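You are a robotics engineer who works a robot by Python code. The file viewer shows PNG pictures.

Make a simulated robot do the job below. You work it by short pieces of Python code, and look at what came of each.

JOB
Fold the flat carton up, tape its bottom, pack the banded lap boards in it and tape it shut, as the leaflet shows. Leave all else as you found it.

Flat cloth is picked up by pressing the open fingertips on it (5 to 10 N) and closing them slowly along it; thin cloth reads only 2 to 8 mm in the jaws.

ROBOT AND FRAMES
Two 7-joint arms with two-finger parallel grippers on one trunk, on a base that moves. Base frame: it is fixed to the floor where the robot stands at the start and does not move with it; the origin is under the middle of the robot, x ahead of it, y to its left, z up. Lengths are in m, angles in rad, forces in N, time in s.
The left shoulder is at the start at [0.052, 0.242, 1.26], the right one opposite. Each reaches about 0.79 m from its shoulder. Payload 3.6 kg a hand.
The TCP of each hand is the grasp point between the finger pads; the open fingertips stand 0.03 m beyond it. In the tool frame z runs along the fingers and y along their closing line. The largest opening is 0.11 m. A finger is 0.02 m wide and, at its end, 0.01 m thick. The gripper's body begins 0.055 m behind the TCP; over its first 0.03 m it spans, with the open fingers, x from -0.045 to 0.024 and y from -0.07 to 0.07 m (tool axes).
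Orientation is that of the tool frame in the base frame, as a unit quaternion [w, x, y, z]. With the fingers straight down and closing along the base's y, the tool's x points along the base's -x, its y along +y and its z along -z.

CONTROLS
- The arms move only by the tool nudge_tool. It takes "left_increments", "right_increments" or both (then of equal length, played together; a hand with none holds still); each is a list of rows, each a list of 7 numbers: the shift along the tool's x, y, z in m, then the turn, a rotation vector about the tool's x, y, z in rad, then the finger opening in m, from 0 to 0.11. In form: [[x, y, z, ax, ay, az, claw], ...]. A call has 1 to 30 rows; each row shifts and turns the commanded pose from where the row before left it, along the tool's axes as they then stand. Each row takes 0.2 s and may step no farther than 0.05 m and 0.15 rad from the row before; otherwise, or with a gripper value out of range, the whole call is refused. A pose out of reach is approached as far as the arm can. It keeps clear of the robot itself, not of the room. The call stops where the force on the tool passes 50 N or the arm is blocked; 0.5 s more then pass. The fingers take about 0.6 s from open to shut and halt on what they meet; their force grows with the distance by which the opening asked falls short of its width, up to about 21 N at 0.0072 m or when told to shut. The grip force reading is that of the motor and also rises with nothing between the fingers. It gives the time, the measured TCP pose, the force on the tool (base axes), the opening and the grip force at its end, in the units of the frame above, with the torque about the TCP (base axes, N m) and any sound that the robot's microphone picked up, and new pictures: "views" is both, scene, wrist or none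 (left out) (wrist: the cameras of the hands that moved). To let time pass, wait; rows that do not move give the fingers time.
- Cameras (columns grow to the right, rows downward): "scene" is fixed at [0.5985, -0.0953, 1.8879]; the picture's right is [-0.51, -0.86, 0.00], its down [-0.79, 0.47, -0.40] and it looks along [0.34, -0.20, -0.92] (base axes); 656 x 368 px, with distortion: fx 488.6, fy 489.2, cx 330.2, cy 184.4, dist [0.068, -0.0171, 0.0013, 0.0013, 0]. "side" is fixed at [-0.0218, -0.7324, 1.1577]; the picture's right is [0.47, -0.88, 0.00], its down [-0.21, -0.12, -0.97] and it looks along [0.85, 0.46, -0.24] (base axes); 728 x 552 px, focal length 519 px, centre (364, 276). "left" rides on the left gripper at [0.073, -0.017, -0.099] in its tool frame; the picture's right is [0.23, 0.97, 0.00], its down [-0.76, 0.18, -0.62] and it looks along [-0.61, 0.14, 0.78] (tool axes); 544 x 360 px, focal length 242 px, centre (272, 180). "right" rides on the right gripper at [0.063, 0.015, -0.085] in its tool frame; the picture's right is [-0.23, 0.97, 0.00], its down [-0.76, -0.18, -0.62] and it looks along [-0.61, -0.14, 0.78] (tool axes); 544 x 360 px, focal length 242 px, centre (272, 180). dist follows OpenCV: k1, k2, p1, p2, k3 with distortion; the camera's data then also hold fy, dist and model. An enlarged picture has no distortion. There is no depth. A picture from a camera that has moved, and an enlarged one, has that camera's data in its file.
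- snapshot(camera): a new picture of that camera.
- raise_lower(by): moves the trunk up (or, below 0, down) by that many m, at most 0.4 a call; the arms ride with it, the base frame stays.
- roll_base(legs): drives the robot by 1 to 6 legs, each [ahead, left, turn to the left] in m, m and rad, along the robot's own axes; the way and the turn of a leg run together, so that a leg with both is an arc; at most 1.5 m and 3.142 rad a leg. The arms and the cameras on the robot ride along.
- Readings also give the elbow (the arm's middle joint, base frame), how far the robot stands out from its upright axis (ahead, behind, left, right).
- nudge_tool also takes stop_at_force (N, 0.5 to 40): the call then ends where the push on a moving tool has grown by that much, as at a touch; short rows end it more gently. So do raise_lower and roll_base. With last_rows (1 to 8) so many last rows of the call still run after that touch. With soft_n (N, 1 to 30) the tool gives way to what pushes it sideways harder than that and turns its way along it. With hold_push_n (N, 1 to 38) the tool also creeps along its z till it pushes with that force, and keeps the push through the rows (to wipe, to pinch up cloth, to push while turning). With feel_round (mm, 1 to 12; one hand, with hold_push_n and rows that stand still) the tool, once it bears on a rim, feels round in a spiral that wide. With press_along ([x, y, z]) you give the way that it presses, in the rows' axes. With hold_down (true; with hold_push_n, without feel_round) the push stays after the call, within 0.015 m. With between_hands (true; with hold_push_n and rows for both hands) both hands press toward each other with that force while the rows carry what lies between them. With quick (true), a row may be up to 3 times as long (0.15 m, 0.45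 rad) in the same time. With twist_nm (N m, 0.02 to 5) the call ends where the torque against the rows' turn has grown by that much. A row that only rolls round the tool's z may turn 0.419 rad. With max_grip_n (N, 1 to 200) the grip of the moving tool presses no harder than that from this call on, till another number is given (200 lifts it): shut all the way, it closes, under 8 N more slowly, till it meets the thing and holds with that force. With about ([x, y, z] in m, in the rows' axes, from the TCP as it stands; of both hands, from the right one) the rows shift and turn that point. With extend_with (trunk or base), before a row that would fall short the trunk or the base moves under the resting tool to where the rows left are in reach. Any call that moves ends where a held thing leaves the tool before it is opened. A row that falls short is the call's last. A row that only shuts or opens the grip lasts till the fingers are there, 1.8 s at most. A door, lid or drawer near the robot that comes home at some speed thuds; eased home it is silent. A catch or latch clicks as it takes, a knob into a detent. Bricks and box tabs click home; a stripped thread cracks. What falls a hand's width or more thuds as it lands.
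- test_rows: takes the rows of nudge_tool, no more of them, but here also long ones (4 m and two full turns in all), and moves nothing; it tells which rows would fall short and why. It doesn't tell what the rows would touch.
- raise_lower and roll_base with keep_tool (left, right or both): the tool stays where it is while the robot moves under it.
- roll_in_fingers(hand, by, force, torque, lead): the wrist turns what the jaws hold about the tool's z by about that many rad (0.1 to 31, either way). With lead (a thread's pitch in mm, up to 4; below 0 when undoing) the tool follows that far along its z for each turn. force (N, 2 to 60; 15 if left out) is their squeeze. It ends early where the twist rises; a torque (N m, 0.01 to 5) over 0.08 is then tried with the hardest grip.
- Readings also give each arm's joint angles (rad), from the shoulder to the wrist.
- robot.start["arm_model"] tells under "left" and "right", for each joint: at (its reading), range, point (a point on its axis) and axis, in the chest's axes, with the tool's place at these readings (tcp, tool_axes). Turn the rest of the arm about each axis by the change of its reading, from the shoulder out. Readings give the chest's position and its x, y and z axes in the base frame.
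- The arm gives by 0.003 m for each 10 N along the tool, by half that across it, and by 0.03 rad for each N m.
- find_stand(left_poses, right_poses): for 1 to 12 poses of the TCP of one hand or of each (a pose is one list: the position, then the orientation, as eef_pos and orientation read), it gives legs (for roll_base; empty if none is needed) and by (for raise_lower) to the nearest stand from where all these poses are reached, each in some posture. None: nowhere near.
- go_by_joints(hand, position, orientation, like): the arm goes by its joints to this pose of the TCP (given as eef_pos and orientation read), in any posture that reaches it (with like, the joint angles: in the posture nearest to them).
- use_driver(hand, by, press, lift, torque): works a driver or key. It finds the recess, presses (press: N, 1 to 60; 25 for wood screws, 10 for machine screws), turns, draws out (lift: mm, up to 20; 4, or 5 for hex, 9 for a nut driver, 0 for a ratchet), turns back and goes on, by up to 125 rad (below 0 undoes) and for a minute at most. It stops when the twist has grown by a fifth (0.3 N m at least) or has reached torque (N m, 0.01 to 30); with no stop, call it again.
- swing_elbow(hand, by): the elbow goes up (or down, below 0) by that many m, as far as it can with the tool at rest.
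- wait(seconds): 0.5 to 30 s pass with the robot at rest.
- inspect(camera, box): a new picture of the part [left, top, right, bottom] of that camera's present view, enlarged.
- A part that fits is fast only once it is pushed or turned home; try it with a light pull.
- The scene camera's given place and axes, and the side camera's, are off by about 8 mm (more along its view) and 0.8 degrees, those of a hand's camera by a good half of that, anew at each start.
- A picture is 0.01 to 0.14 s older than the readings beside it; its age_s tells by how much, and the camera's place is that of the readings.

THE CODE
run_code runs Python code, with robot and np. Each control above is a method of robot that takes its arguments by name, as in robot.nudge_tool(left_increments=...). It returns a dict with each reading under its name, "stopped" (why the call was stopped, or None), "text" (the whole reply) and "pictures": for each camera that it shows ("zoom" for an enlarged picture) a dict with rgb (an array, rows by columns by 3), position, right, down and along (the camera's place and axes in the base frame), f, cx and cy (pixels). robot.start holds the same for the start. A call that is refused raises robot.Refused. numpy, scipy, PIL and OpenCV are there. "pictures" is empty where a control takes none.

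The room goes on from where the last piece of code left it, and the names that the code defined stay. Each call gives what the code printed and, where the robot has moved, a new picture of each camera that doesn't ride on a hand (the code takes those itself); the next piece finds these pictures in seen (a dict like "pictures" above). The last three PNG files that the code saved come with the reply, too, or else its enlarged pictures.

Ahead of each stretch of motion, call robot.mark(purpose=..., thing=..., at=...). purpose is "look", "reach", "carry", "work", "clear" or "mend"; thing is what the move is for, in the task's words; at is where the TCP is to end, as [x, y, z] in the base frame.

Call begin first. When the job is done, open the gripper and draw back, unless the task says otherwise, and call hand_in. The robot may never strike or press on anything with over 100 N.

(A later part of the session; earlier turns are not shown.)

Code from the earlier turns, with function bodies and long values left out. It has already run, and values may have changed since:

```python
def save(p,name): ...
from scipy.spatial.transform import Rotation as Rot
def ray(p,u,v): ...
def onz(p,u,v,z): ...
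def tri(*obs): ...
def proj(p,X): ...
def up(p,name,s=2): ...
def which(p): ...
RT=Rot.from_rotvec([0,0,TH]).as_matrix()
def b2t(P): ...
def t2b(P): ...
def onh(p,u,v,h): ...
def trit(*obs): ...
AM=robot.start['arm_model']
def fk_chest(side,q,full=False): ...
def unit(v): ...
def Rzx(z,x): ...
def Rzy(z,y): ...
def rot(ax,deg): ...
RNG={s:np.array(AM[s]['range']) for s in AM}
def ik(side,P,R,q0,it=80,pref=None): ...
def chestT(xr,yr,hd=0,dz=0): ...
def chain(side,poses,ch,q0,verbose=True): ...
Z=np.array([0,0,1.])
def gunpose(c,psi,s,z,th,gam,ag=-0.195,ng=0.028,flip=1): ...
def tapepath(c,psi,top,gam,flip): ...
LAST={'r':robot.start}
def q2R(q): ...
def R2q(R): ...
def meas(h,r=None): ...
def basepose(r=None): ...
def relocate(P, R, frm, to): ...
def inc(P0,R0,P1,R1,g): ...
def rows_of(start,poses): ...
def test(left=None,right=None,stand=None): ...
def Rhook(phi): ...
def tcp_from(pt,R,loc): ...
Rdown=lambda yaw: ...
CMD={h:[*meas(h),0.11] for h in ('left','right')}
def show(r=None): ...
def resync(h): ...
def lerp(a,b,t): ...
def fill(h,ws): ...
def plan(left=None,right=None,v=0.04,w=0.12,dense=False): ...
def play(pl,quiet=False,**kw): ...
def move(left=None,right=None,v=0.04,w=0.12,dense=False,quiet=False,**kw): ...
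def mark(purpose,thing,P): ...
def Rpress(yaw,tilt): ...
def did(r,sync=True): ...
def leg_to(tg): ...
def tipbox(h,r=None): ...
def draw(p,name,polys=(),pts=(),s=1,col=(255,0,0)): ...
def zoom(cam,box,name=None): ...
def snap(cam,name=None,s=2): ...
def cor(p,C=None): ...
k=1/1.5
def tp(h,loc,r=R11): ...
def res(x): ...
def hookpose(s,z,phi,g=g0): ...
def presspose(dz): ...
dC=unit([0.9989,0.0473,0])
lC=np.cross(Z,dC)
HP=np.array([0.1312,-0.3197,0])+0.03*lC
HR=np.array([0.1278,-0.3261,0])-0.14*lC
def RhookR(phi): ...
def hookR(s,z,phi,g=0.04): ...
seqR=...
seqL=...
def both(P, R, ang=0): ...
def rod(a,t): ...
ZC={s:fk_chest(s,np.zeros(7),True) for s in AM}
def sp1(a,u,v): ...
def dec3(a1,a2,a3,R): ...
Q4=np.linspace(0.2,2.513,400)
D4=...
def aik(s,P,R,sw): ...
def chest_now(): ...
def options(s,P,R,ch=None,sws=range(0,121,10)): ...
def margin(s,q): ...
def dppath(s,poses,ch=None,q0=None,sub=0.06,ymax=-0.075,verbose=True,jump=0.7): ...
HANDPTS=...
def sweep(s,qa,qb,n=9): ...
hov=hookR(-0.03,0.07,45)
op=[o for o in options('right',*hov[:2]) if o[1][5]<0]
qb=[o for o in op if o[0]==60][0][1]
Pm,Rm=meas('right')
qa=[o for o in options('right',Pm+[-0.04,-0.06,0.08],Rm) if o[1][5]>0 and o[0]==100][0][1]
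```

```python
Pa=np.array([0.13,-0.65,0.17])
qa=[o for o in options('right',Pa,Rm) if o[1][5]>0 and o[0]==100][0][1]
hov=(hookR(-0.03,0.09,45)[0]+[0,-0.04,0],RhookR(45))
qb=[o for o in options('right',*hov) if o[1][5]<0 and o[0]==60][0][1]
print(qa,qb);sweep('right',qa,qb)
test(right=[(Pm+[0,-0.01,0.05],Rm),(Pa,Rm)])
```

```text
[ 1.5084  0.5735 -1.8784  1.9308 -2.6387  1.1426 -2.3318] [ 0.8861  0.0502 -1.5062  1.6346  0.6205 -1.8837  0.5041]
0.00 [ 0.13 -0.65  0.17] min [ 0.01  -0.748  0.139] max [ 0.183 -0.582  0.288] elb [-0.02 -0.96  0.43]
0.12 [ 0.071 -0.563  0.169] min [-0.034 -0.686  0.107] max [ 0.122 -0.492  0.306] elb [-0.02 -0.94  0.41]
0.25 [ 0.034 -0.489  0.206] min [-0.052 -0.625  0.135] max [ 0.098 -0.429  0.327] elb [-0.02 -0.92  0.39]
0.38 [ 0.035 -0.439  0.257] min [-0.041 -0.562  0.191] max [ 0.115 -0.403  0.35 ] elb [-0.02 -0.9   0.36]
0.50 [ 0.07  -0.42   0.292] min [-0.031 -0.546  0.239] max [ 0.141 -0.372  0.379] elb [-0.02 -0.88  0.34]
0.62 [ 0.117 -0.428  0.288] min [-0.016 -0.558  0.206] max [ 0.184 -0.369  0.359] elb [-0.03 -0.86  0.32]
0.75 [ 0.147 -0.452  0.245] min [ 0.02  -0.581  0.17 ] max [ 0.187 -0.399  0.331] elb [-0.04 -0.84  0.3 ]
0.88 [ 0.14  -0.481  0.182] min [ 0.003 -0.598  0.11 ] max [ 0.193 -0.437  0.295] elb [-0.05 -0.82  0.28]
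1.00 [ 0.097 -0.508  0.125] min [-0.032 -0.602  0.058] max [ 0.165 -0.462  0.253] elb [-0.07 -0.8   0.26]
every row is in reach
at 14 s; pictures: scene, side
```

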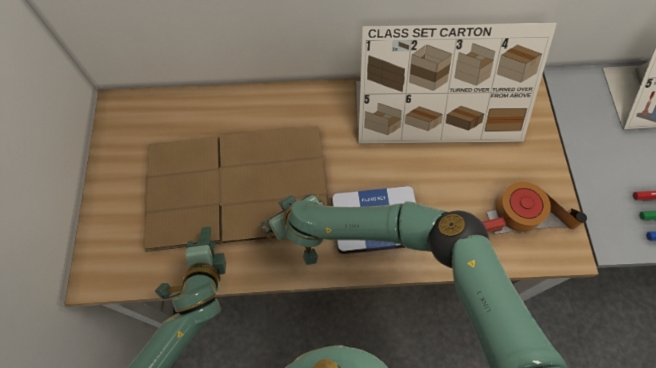

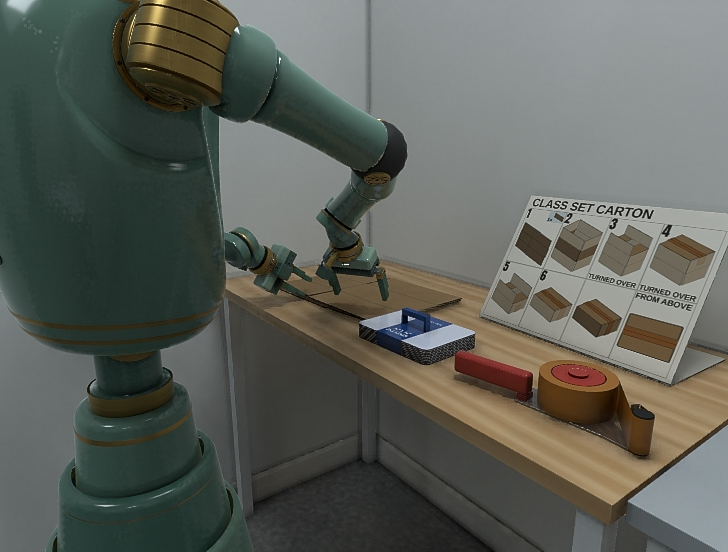

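```python
def joints(h,P,R,q):
    r=robot.go_by_joints(hand=h,position=[float(x) for x in t2b(P)],orientation=R2q(RT@R),like=[float(x) for x in q])
    LAST['r']=r; CMD[h][0]=np.array(P,float); CMD[h][1]=R
    if r['stopped'] or np.linalg.norm(meas(h)[0]-P)>0.01: resync(h)
    show(); return r
mark('mend','flat carton',hookR(-0.008,0.0085,40)[0])
move(left=[hookpose(-0.009,0.0175,32,.04),hookpose(-0.009,0.014,25,.05)],right=[(Pm+[-0.005,-0.02,0.05],Rm,0.08),(Pa,Rm,0.04)],quiet=True)
r=joints('right',*hov,qb)
if not r['stopped']:
    test(right=[hookR(-0.015,0.03,42),hookR(-0.007,0.0085,40)])
    move(right=[hookR(-0.015,0.03,42),hookR(-0.007,0.009,40)],v=[0.03,0.008])
    zr=zoom('right',[200,60,380,180],'a.png'); draw(zr,'a.png',tipbox('right'),s=1.5)
    za=zoom('side',[315,280,375,325],'b.png'); draw(za,'b.png',tipbox('right'))
```

```text
t 20.1 stopped None
L P [ 0.1039 -0.2909  0.0473] dcmd [ 0.3 -0.   2. ] [-0.  -0.2  0. ] F [-0.5  0.5  1. ] T [0.   0.   0.01] gap 0.0497 0.0
   q [-0.08  0.58 -0.47  1.8  -0.48 -0.69 -0.13] elb [-0.31 -0.17  0.21]
R P [ 0.0978 -0.5091  0.125 ] dcmd [-0.4  1.4  0.4] [-0.2  0.2  0.1] F [ 0.4 -0.2 -0.1] T [ 0.04 -0.01  0.02] gap 0.0397 0.1
   q [ 0.89  0.05 -1.51  1.64  0.62 -1.88  0.51] elb [-0.07 -0.8   0.26]
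base [-0.3438 -0.5686  0.1104] out [0.492, 0.323, 0.48, 0.302] chest [-0.313 -0.573  0.483] []
every row is in reach
t 21.7 stopped None
L P [ 0.1039 -0.2909  0.0474] dcmd [ 0.3 -0.   1.9] [-0.  -0.2  0. ] F [-0.4 -0.4 -0.1] T [-0.01  0.02  0.  ] gap 0.0497 0.1
   q [-0.08  0.59 -0.47  1.8  -0.47 -0.69 -0.13] elb [-0.31 -0.17  0.21]
R P [ 0.1178 -0.4664  0.0434] dcmd [-0.5 -0.4  0.2] [-0.  -0.2  0.1] F [-0.  -0.2  0. ] T [-0.01  0.    0.01] gap 0.0397 0.0
   q [ 0.88 -0.15 -1.7   1.15  0.37 -1.52  0.56] elb [-0.08 -0.74  0.26]
base [-0.3438 -0.5686  0.1104] out [0.506, 0.323, 0.48, 0.302] chest [-0.313 -0.574  0.483] ["right joints allow a turn about the tool's z of: [1.745, -4.014]"]
at 22 s; pictures: scene, side, a.png, b.png
```

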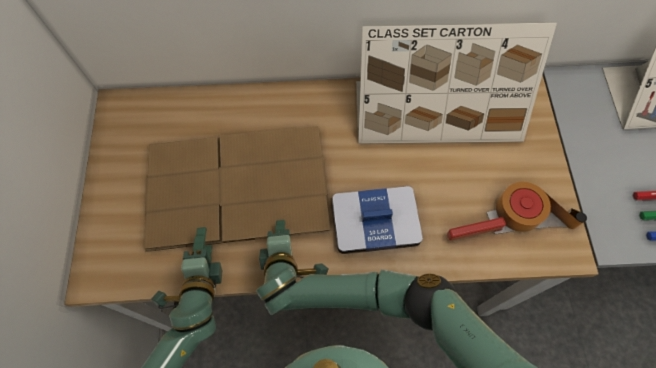

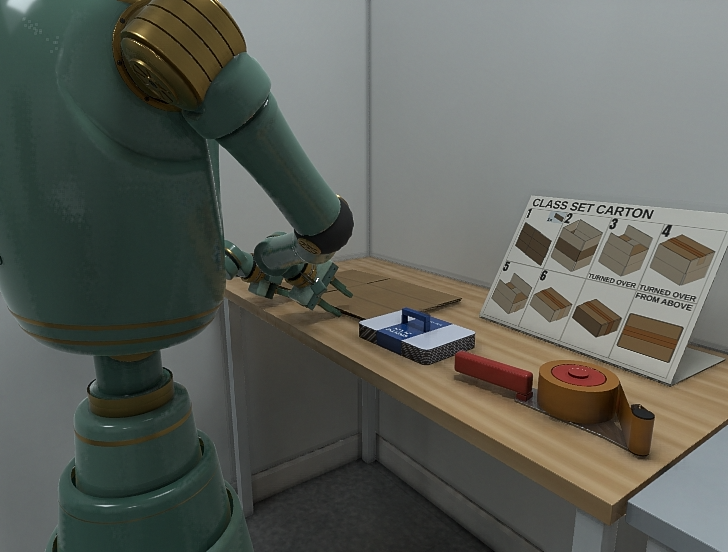

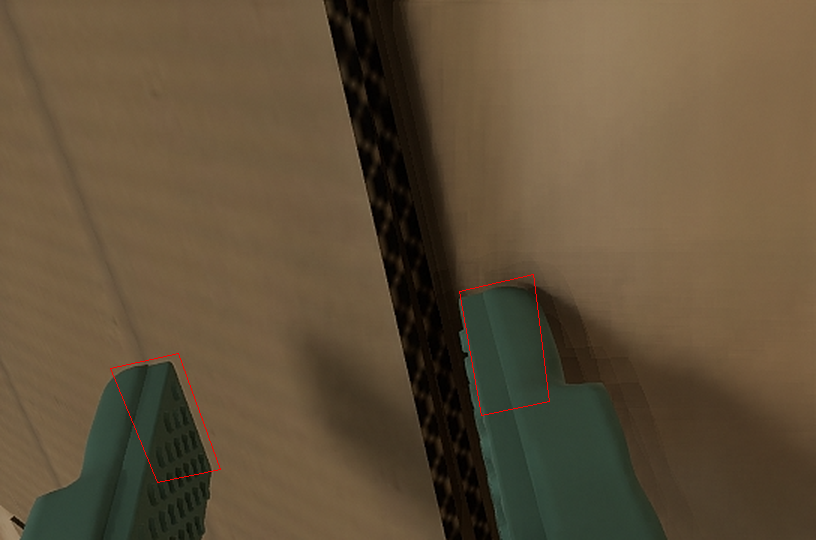

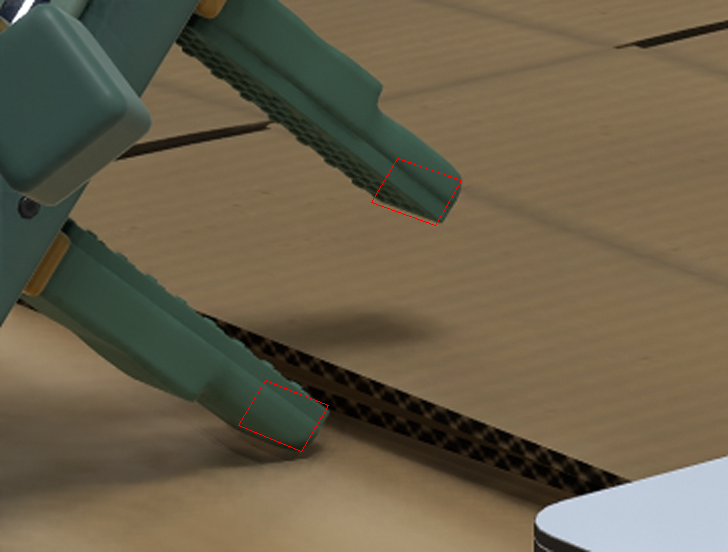

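```python
def plane(p,a,b):
    q=cor(p); o,d1=ray(q,*a); _,d2=ray(q,*b); n=unit(np.cross(d1,d2)); return RT.T@n,b2t(o)
def line_at(pl1,pl2,n3,p3):
    A=np.array([pl1[0],pl2[0],n3]); return np.linalg.solve(A,[pl1[0]@pl1[1],pl2[0]@pl2[1],np.array(n3)@p3])
top=line_at(plane(za,(210,314),(630,482)),plane(zr,(325*k,0),(445*k,540*k)),lC,HR)
bot=line_at(plane(za,(330,380),(600,490)),plane(zr,(348*k,0),(470*k,540*k)),lC,HR)
print(top,bot,HR); print(tipbox('right')[1])
```

```text
[ 0.14   -0.4657  0.011 ] [ 0.1368 -0.4658  0.0091] [ 0.1344 -0.4659  0.    ]
[array([ 0.1275, -0.4559,  0.0089]), array([ 0.1284, -0.4759,  0.0089]), array([ 0.1219, -0.4761,  0.0012]), array([ 0.121 , -0.4562,  0.0012])]
at 22 s; pictures: none, as the robot has not moved
```

```python
zs2=zoom('scene',[215,205,335,272]); draw(zs2,'a.png',tipbox('right'),[HR+0.013*Z,HR+0.013*Z-0.05*lC,HR+0.013*Z+0.05*lC,HR+0.013*Z-0.11*lC],s=2)
```

```text
at 22 s; pictures: a.png
```

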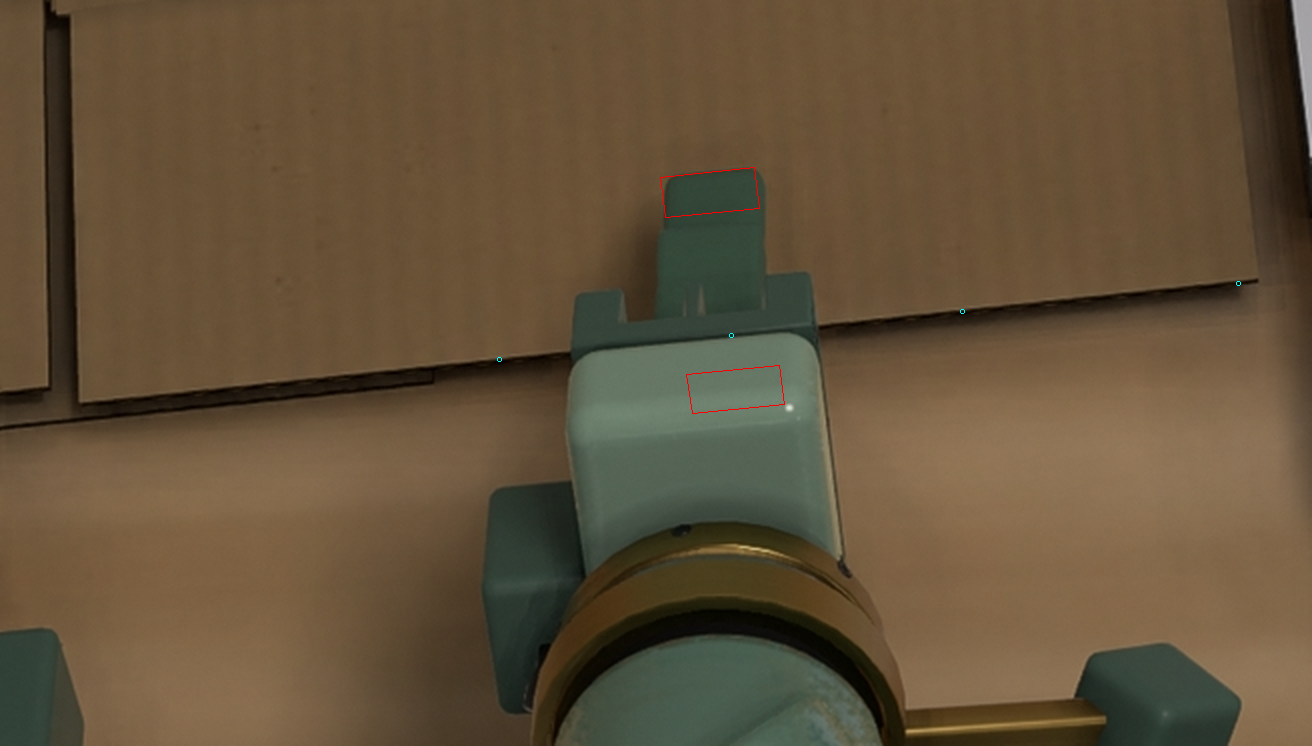

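```python
mark('work','flat carton',hookR(0.0065,0.028,30)[0])
r=move(right=[hookR(-0.003,0.0075,42),hookR(0.0045,0.0075,42),hookR(0.0055,0.013,36),hookR(0.0065,0.028,30)],v=[0.005,0.005,0.004,0.006],w=0.06)
zr=zoom('right',[200,60,380,180],'a.png')
za=zoom('side',[270,265,375,330],'b.png')
zl=zoom('left',[190,60,370,180],'c.png')
```

```text
t 23.8 stopped None
L P [ 0.1039 -0.2909  0.0474] dcmd [ 0.3 -0.   1.9] [-0.  -0.2  0. ] F [-0.5 -0.4 -0.2] T [-0.01  0.    0.02] gap 0.0497 0.1
   q [-0.08  0.59 -0.47  1.8  -0.47 -0.69 -0.13] elb [-0.31 -0.17  0.21]
R P [ 0.1257 -0.466   0.0602] dcmd [-0.7 -0.4  0.1] [-0.1  0.2  0. ] F [ 0.8 -0.2  0.3] T [ 0.    0.   -0.01] gap 0.0397 0.0
   q [ 0.86 -0.15 -1.74  1.15  0.19 -1.56  0.67] elb [-0.08 -0.74  0.26]
base [-0.3438 -0.5686  0.1104] out [0.511, 0.323, 0.48, 0.302] chest [-0.313 -0.573  0.483] ["right joints allow a turn about the tool's z of: [1.92, -4.189]"]
at 24 s; pictures: scene, side, a.png, b.png, c.png
```

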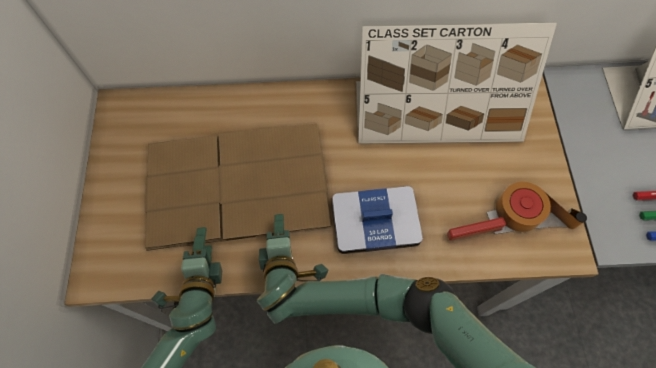

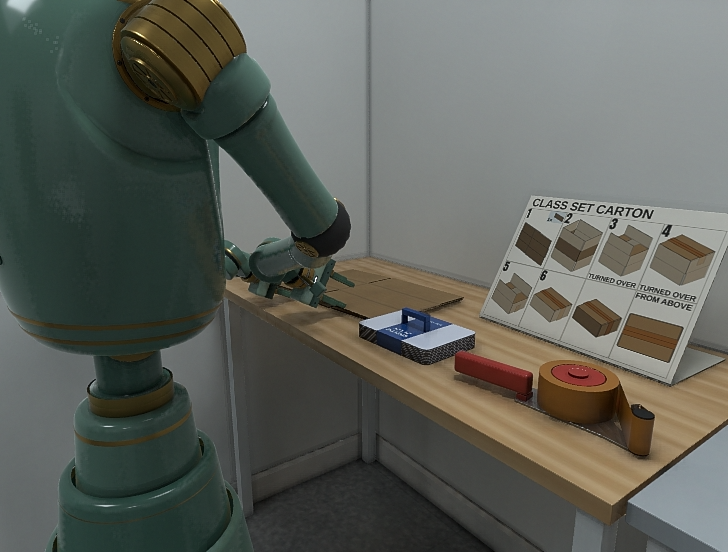

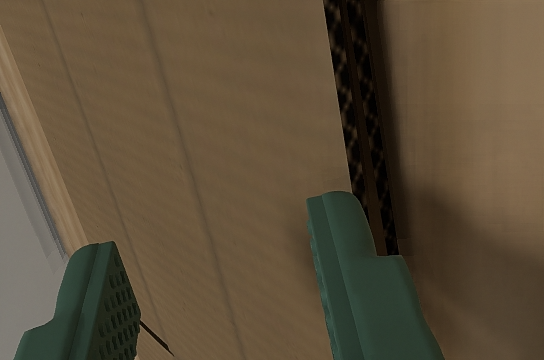

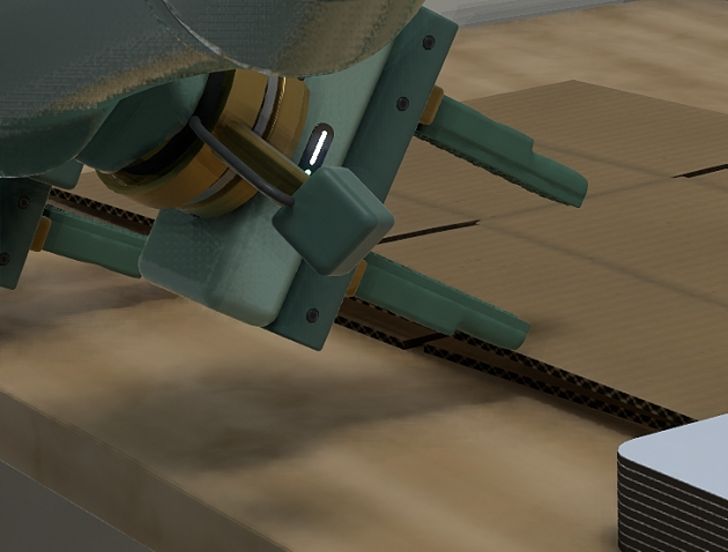

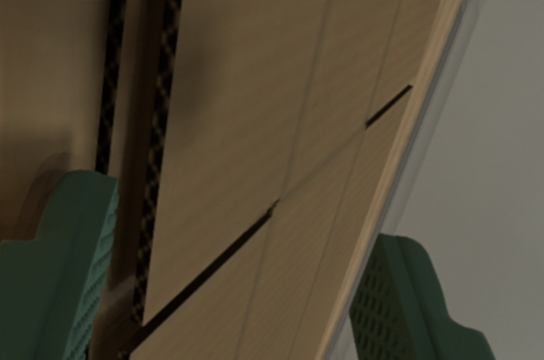

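```python
zs3=zoom('scene',[215,205,335,272]); draw(zs3,'a.png',tipbox('right'),[HR+0.013*Z,HR+0.013*Z-0.05*lC,HR+0.013*Z+0.05*lC,HR+0.013*Z-0.11*lC],s=2)
zs4=zoom('scene',[135,115,345,260]); draw(zs4,'b.png',s=2)
za=zoom('side',[320,288,365,322]); draw(za,'c.png',tipbox('right'))
```

```text
at 24 s; pictures: a.png, b.png, c.png
```

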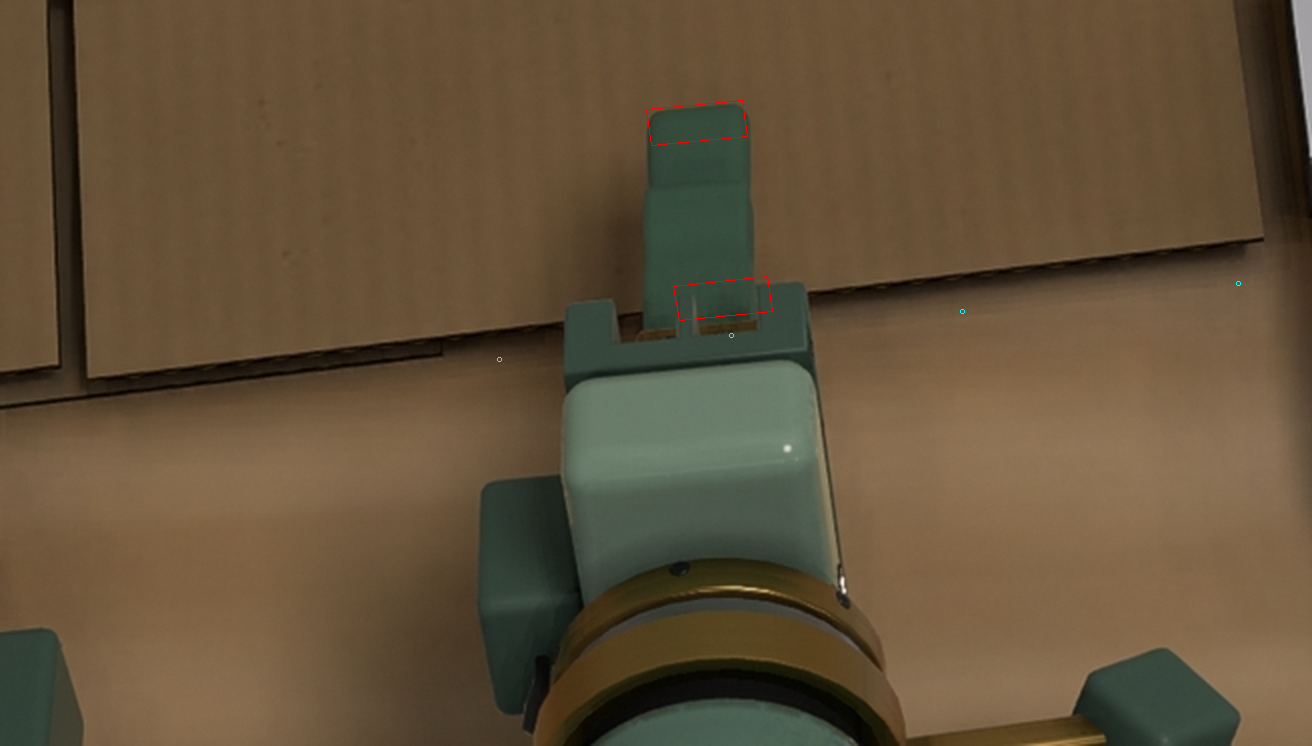

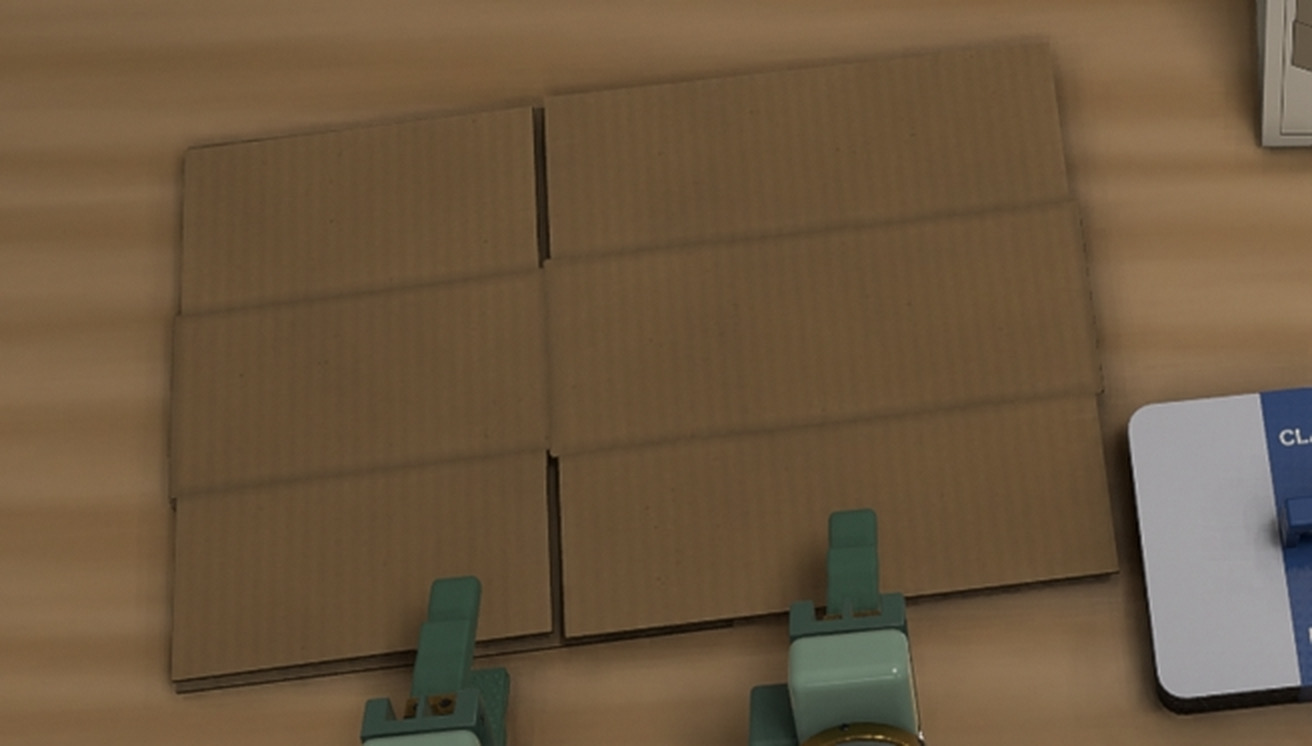

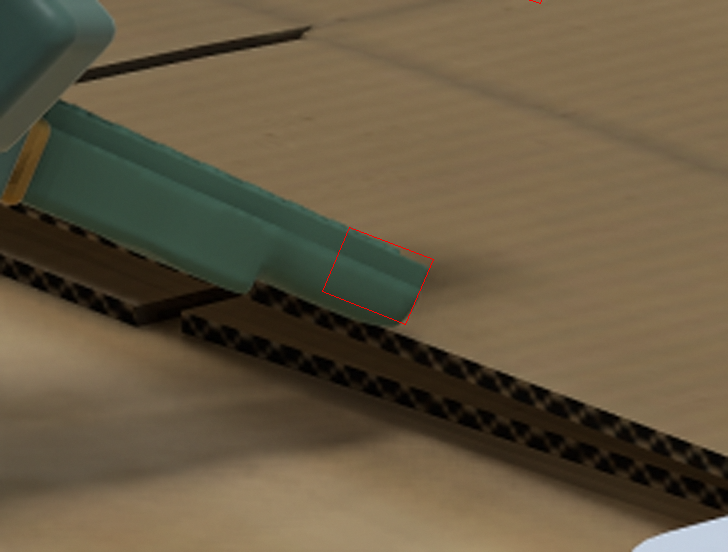

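```python
pa=plane(za,(400,330),(700,442)); pb=plane(zs3,(100/2,378/2),(1260/2,239/2))
e1=line_at(pa,pb,lC,HR); e2=line_at(pa,pb,lC,HR-0.05*lC); print('C top edge',e1,e2)
dl=unit(onh(zs3,1260/2,239/2,e1[2])-onh(zs3,100/2,378/2,e1[2])); lC=-dl; dC=np.cross(lC,Z); print(dC)
HR=np.array([e1[0],e1[1],0])
Dc=onh(zs4,552/2,632/2,0.0148); print('D corner',Dc); HP=np.array([Dc[0],Dc[1],0])+0.03*lC
seq=[hookR(-0.008,0.026,22,0.08),hookR(-0.007,0.0135,14,0.11)]
test(right=seq+[hookR(0.005,0.009,14,0.11),hookR(0.006,0.04,8,0.11)],left=[hookpose(-0.012,0.016,18,.09),hookpose(-0.009,0.016,14,.11),hookpose(0.02,0.014,14,.11),hookpose(0.02,0.014,14,.11)])
mark('mend','flat carton',hookR(-0.007,0.0097,14,0.11)[0])
move(right=seq,left=[hookpose(-0.012,0.018,18,.08),hookpose(-0.010,0.017,14,.11)],v=0.008,w=0.06)
r=move(right=[hookR(-0.007,0.006,14,0.11)],v=0.001,stop_at_force=2.5)
print(tipbox('right')[1])
```

```text
C top edge [ 0.1408 -0.4656  0.0159] [ 0.1441 -0.5155  0.0159]
[ 0.9978  0.0659 -0.    ]
D corner [ 0.1354 -0.322   0.0148]
every row is in reach
t 25.5 stopped None
L P [ 0.1077 -0.2935  0.0755] dcmd [-0.1 -0.2  2.1] [ 0.2 -0.2 -0.1] F [-0.4  0.4  0.1] T [0.   0.04 0.  ] gap 0.1099 0.2
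   q [-0.15  0.47 -0.36  1.8  -0.88 -0.56  0.05] elb [-0.33 -0.2   0.2 ]
R P [ 0.1189 -0.4674  0.0747] dcmd [-0.8  0.2 -0.6] [-0.1  0.2 -0.1] F [ 1.  -0.2 -0.4] T [-0.    0.01 -0.01] gap 0.1101 0.0
   q [ 0.82 -0.17 -1.84  1.09 -0.06 -1.66  0.88] elb [-0.09 -0.74  0.25]
base [-0.3438 -0.5686  0.1104] out [0.509, 0.323, 0.448, 0.303] chest [-0.313 -0.573  0.483] ["left joints allow a turn about the tool's z of: [4.538, -3.665]", "right joints allow a turn about the tool's z of: [2.443, -4.363]"]
resync right was off by [ 0.8  0.7 -5.3]
t 27.0 stopped stopped in row 5 (right hand): the force on the tool changed by as much as was asked; the commanded pose now lies on the row's line, as far along as the tool got
L P [ 0.1076 -0.2934  0.0757] dcmd [ 0.1 -0.3  1.9] [ 0.2 -0.2 -0.1] F [-0.4  0.1 -0.6] T [-0.   -0.04  0.01] gap 0.1099 0.0
   q [-0.15  0.47 -0.36  1.8  -0.88 -0.56  0.05] elb [-0.33 -0.2   0.2 ]
R P [ 0.1173 -0.4678  0.0719] dcmd [0. 0. 0.] [0. 0. 0.] F [-0.4 -0.6  2.5] T [-0.04  0.03 -0.01] gap 0.1096 0.1
   q [ 0.82 -0.17 -1.85  1.08 -0.06 -1.65  0.88] elb [-0.1  -0.73  0.26]
base [-0.3438 -0.5686  0.1104] out [0.509, 0.323, 0.448, 0.303] chest [-0.313 -0.573  0.483] ["right joints allow a turn about the tool's z of: [2.443, -4.363]", "stopped in row 5 (right hand): the force on the tool changed by as much as was asked; the commanded pose now lies on the row's line, as far along as the tool got"]
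[array([ 0.1327, -0.4568,  0.0115]), array([ 0.134 , -0.4768,  0.0115]), array([ 0.1316, -0.477 ,  0.0018]), array([ 0.1303, -0.457 ,  0.0018])]
at 27 s; pictures: scene, side
```

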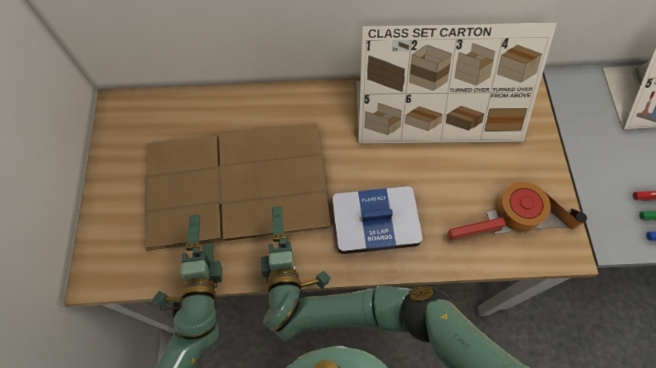

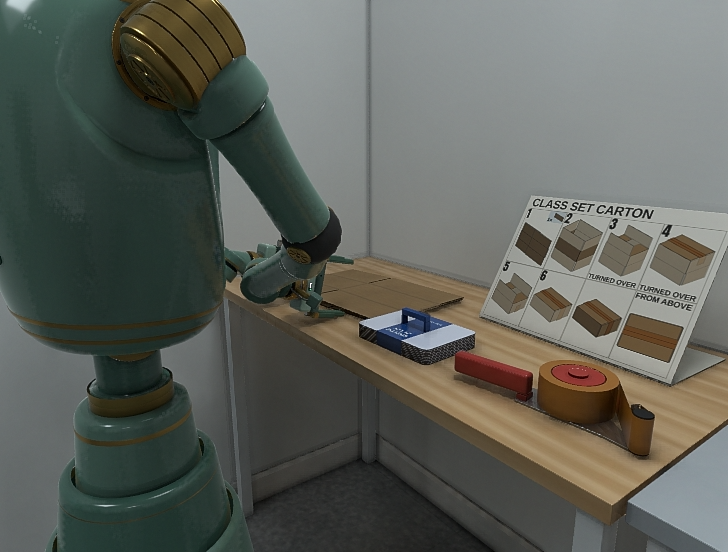

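```python
za=zoom('side',[318,296,358,326]); draw(za,'a.png',tipbox('right'),[HR+0.0127*Z+0.01*s*lC for s in (-1,1)])
zr=zoom('right',[310,60,450,190],'b.png'); draw(zr,'b.png',tipbox('right'),[HR+z*Z+0.01*s*lC for s in (-1,1) for z in (0.0127,0.0159)],s=1.5)
r=robot.wait(seconds=0.5) if False else None
```

```text
at 27 s; pictures: a.png, b.png
```

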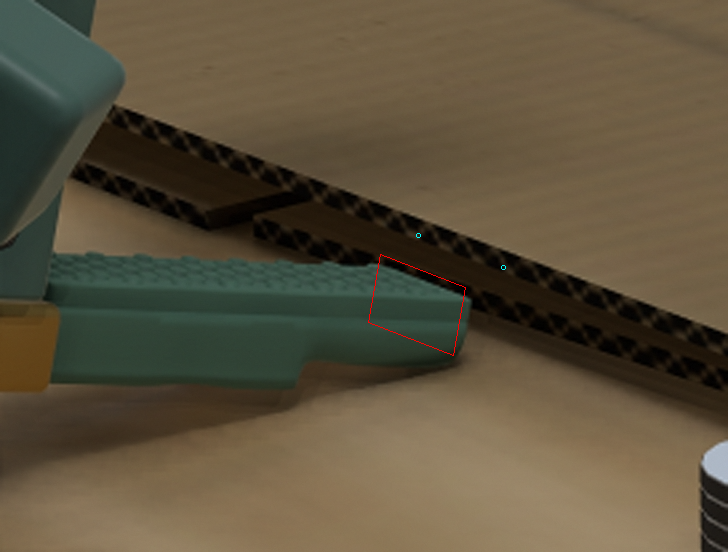

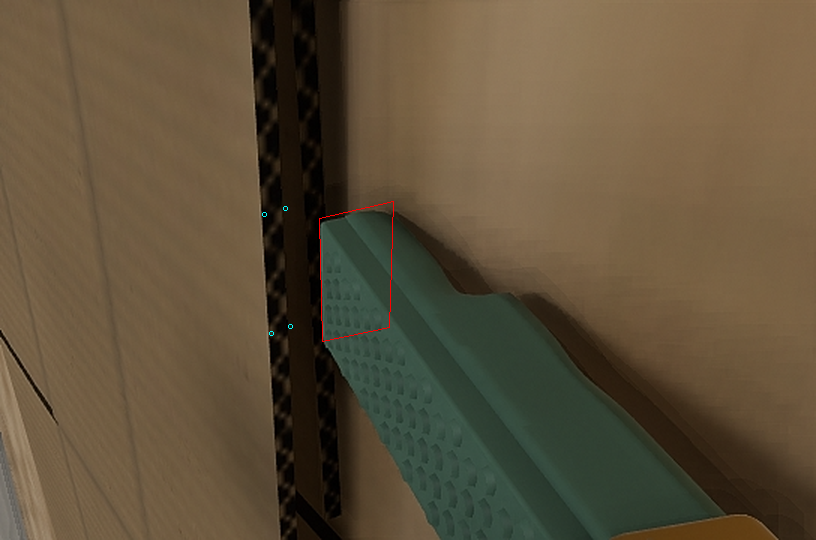

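```python
mark('work','flat carton',hookR(0.008,0.04,9,0.11)[0])
r=move(right=[hookR(0.0065,0.0116,14,0.11),hookR(0.007,0.018,12,0.11),hookR(0.008,0.04,9,0.11)],v=[0.005,0.004,0.006],w=0.06)
zr=zoom('right',[240,30,480,190],'a.png')
za=zoom('side',[270,262,385,335],'b.png')
zl=zoom('left',[100,40,340,200],'c.png')
```

```text
t 29.3 stopped None
L P [ 0.1078 -0.2934  0.0756] dcmd [-0.1 -0.3  2. ] [ 0.2 -0.2 -0.1] F [ 0.4 -0.2 -0.1] T [-0.02 -0.01  0.  ] gap 0.1099 0.0
   q [-0.15  0.47 -0.36  1.8  -0.88 -0.56  0.05] elb [-0.33 -0.2   0.2 ]
R P [ 0.1284 -0.4651  0.0977] dcmd [-0.5 -1.4  1.3] [ 0.2 -0.3 -0. ] F [-0.  -0.1 -0.6] T [ 0.01  0.03 -0.03] gap 0.11 0.0
   q [ 0.84 -0.16 -1.82  1.1  -0.11 -1.69  0.87] elb [-0.09 -0.74  0.25]
base [-0.3438 -0.5686  0.1104] out [0.515, 0.323, 0.448, 0.303] chest [-0.313 -0.573  0.483] ["right joints allow a turn about the tool's z of: [2.443, -4.363]"]
at 29 s; pictures: scene, side, a.png, b.png, c.png
```

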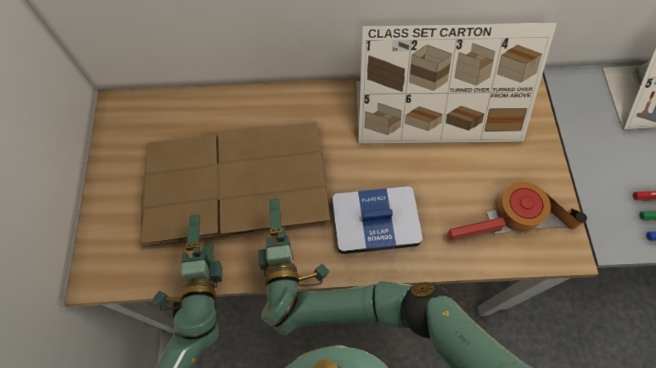

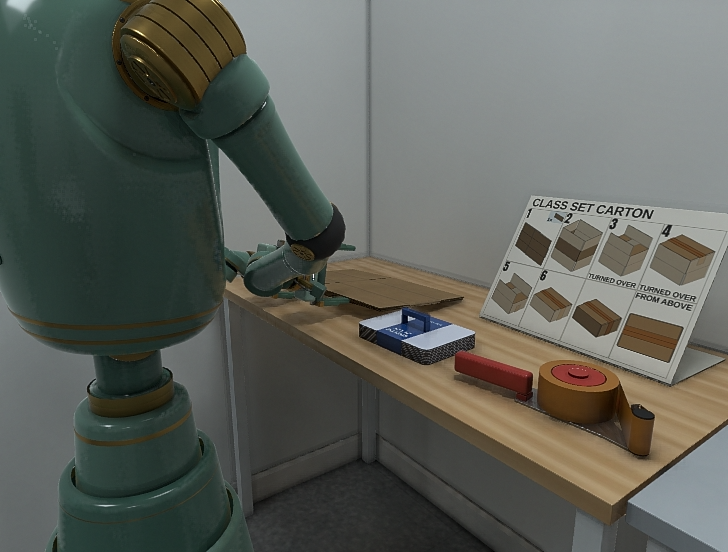

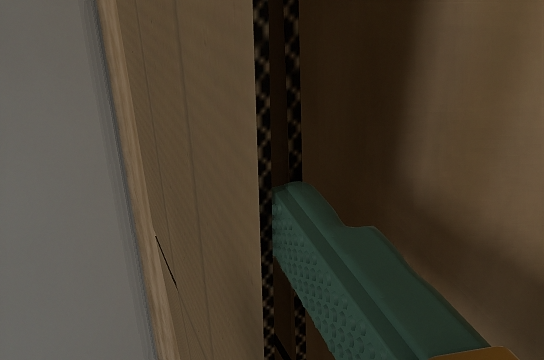

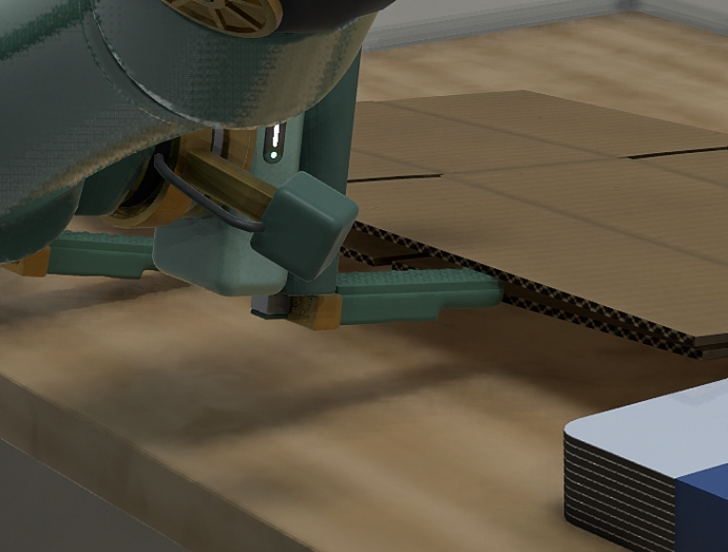

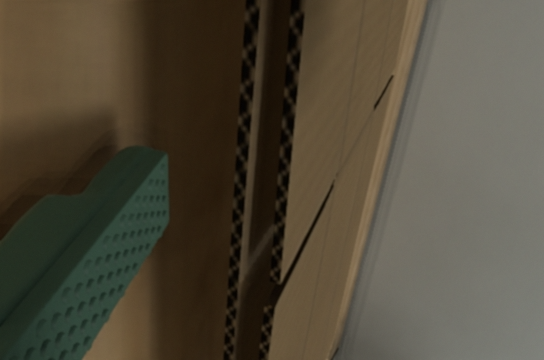

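```python
mark('work','flat carton',hookR(0.013,0.066,10,0.11)[0])
r=move(right=[hookR(0.0102,0.053,9.5,0.11),hookR(0.0132,0.066,10,0.11)],left=[hookpose(-0.006,0.028,13,.08),hookpose(-0.002,0.040,12,.05)],v=0.007,w=0.06)
zr=zoom('right',[240,30,480,190],'a.png')
zl=zoom('left',[160,60,400,220]); up(zl,'b.png',2)
zs4=zoom('scene',[130,115,340,260]); up(zs4,'c.png',2)
```

```text
t 30.6 stopped None
L P [ 0.1079 -0.2931  0.0698] dcmd [-0.5 -0.7  0.9] [ 0.4 -0.2 -0. ] F [ 0.8 -0.2 -0.6] T [ 0.02  0.02 -0.03] gap 0.0499 0.1
   q [-0.16  0.43 -0.34  1.75 -1.05 -0.51  0.15] elb [-0.34 -0.21  0.2 ]
R P [ 0.1351 -0.4659  0.125 ] dcmd [-1.  -0.2  0.4] [ 0.1 -0.1 -0. ] F [ 0.2  0.8 -0.8] T [0.02 0.03 0.01] gap 0.11 0.1
   q [ 0.87 -0.13 -1.77  1.22 -0.07 -1.71  0.8 ] elb [-0.08 -0.75  0.26]
base [-0.3438 -0.5686  0.1104] out [0.522, 0.323, 0.435, 0.301] chest [-0.313 -0.573  0.483] ["left joints allow a turn about the tool's z of: [4.538, -4.712]", "right joints allow a turn about the tool's z of: [2.618, -4.363]"]
at 31 s; pictures: scene, side, a.png, b.png, c.png
```

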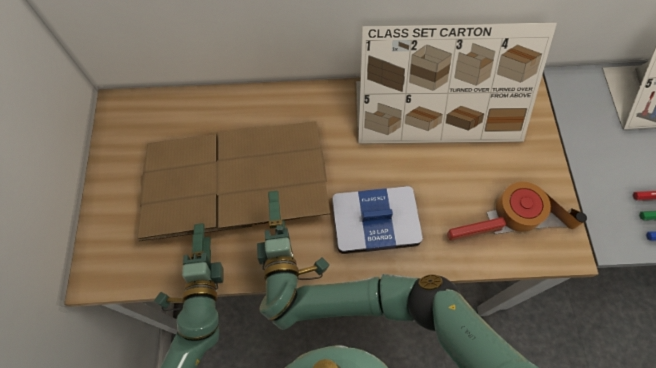

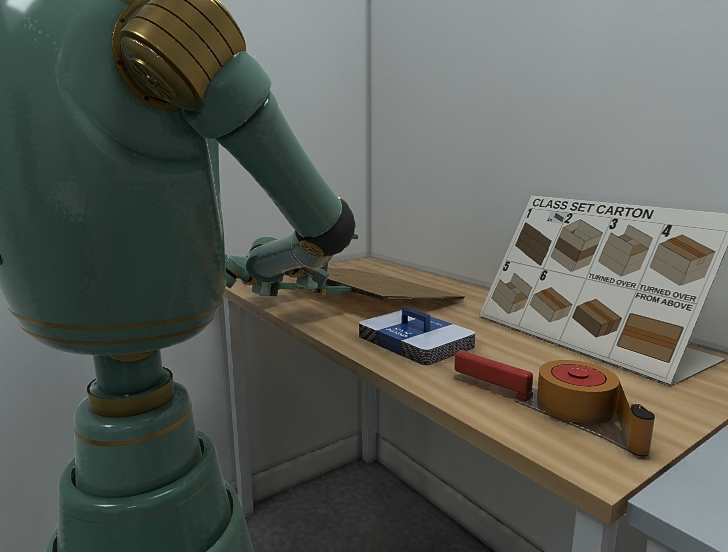

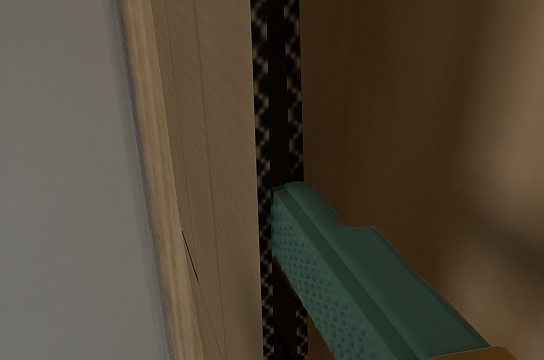

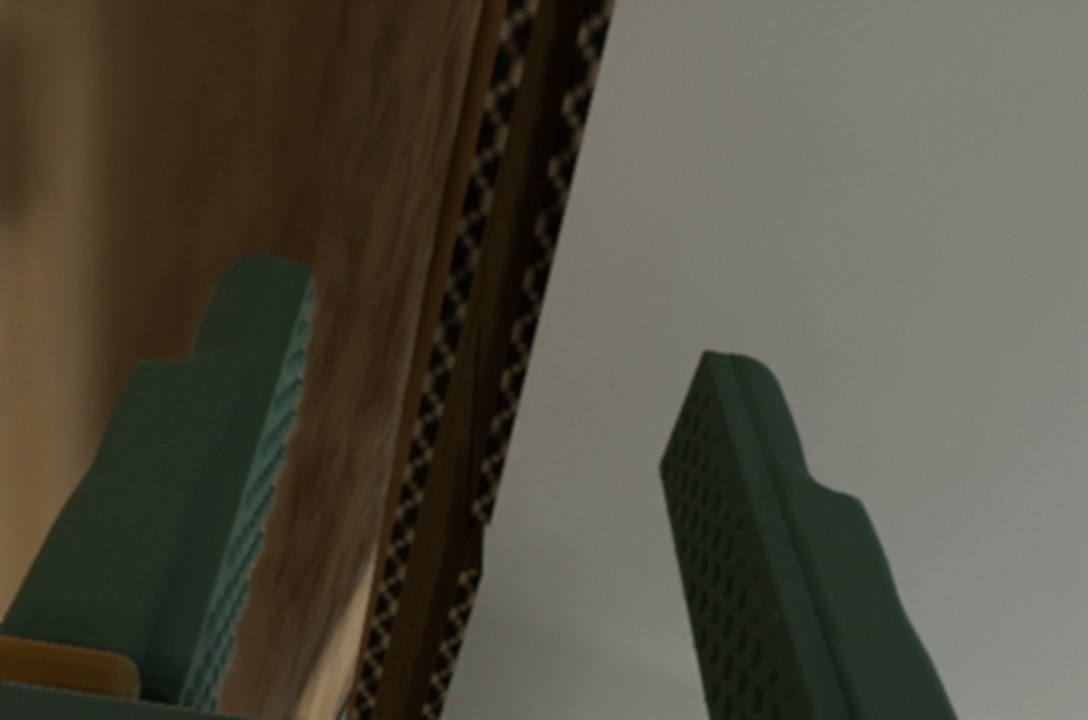

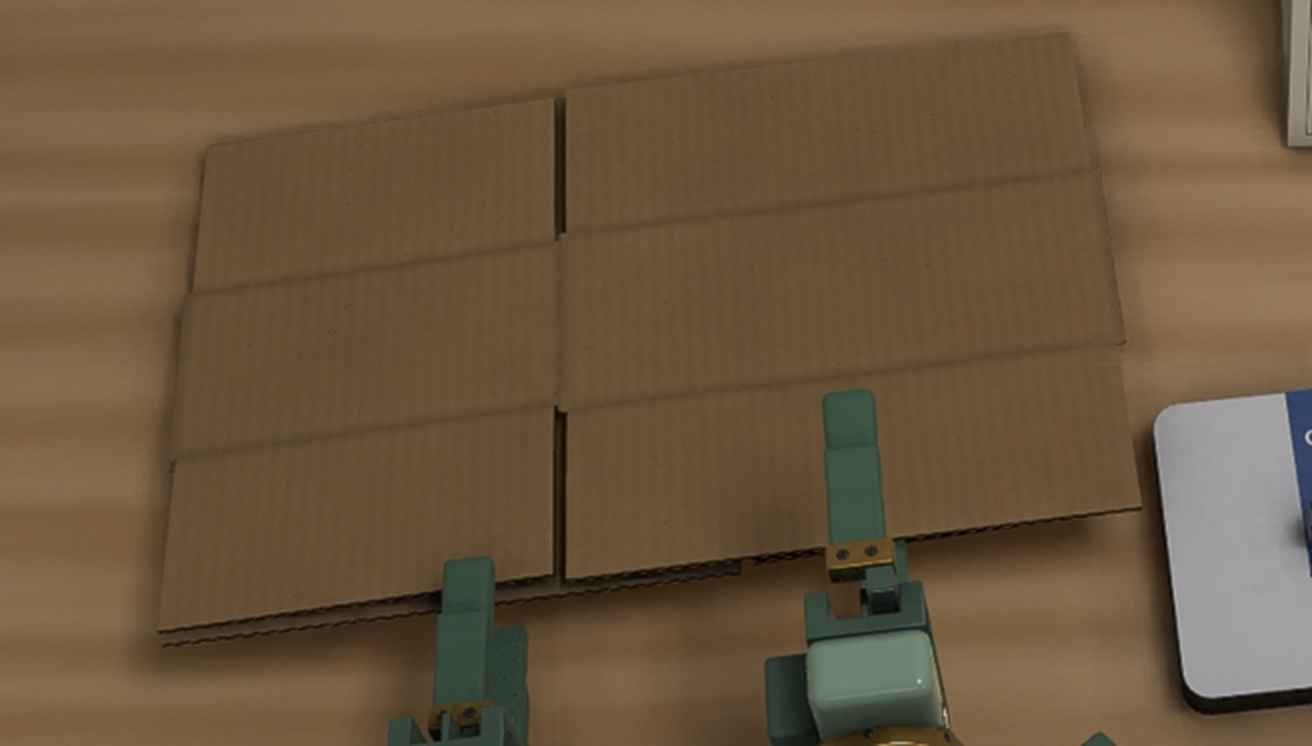

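```python
Dc=trit((zl,489/2,526/2),(zs4,554/2,574/2)); Cc=trit((zl,480/2,571/2),(zs4,566/2,578/2)); print(Dc,Cc)
pD=line_at(plane(zl,(616/2,0),(492/2,515/2)),plane(zs4,(160/2,631/2),(554/2,574/2)),lC,HP)
pA=line_at(plane(zl,(537/2,0),(375/2,715/2)),plane(zs4,(162/2,643/2),(740/2,570/2)),lC,HP)
pAb=line_at(plane(zl,(510/2,0),(355/2,715/2)),plane(zs4,(162/2,647/2),(740/2,574/2)),lC,HP)
print('D top',pD,'A top',pA,'A bottom',pAb)
print('C right',onh(zs4,1141/2,507/2,0.0695),'D left',onh(zs4,160/2,631/2,0.062),'far',onh(zs4,566/2,90/2,0.016))
print(tipbox('left'),tipbox('right')[1])
```

```text
(array([ 0.146 , -0.3219,  0.0678]), [0.0003, 0.0003]) (array([ 0.1431, -0.3278,  0.0688]), [0.0002, 0.0002])
D top [ 0.1432 -0.2914  0.0668] A top [ 0.1381 -0.2917  0.0576] A bottom [ 0.1373 -0.2918  0.0547]
C right [ 0.1611 -0.5809  0.0695] D left [ 0.1317 -0.15    0.062 ] far [ 0.4176 -0.3086  0.016 ]
[[array([ 0.1325, -0.3017,  0.0391]), array([ 0.1312, -0.2817,  0.039 ]), array([ 0.1291, -0.2819,  0.0292]), array([ 0.1304, -0.3019,  0.0293])], [array([ 0.1431, -0.3006,  0.0879]), array([ 0.1417, -0.2807,  0.0877]), array([ 0.1439, -0.2805,  0.0975]), array([ 0.1452, -0.3004,  0.0976])]] [array([ 0.1543, -0.4547,  0.0656]), array([ 0.1556, -0.4746,  0.0656]), array([ 0.1539, -0.4747,  0.0558]), array([ 0.1525, -0.4548,  0.0557])]
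at 31 s; pictures: none, as the robot has not moved
```

```python
dC=unit([0.9975,0.071,0]); lC=np.cross(Z,dC)
RL=Rhook(11); EL=np.array([0.1395,-0.284,0.0612])
PL=EL+0.006*RL[:,2]
mark('reach','flat carton',PL)
move(left=[(EL-0.03*RL[:,2],RL,0.04),(PL,RL,0.03)],v=0.015,quiet=True)
r=move(left=[(None,None,0.0)])
zr=zoom('right',[240,30,480,190],'a.png')
zl=zoom('left',[160,60,400,220],'b.png')
```

```text
t 32.5 stopped None
L P [ 0.1455 -0.2831  0.0585] dcmd [-0.2 -0.5  1.6] [ 0.7 -0.1 -0.1] F [ 0.3 -0.1 -0.1] T [-0.02  0.04  0.05] gap 0.0111 21.1
   q [-0.04  0.39 -0.32  1.59 -1.18 -0.44  0.25] elb [-0.3  -0.22  0.19]
R P [ 0.135  -0.4657  0.1249] dcmd [-1.  -0.4  0.5] [ 0.1 -0.1 -0. ] F [-0.5 -0.6 -0.9] T [ 0.04 -0.01  0.01] gap 0.11 0.5
   q [ 0.87 -0.13 -1.77  1.22 -0.07 -1.71  0.8 ] elb [-0.08 -0.75  0.26]
base [-0.3438 -0.5686  0.1104] out [0.524, 0.323, 0.422, 0.301] chest [-0.313 -0.573  0.483] ["left joints allow a turn about the tool's z of: [4.538, -5.76]"]
at 32 s; pictures: scene, side, a.png, b.png
```

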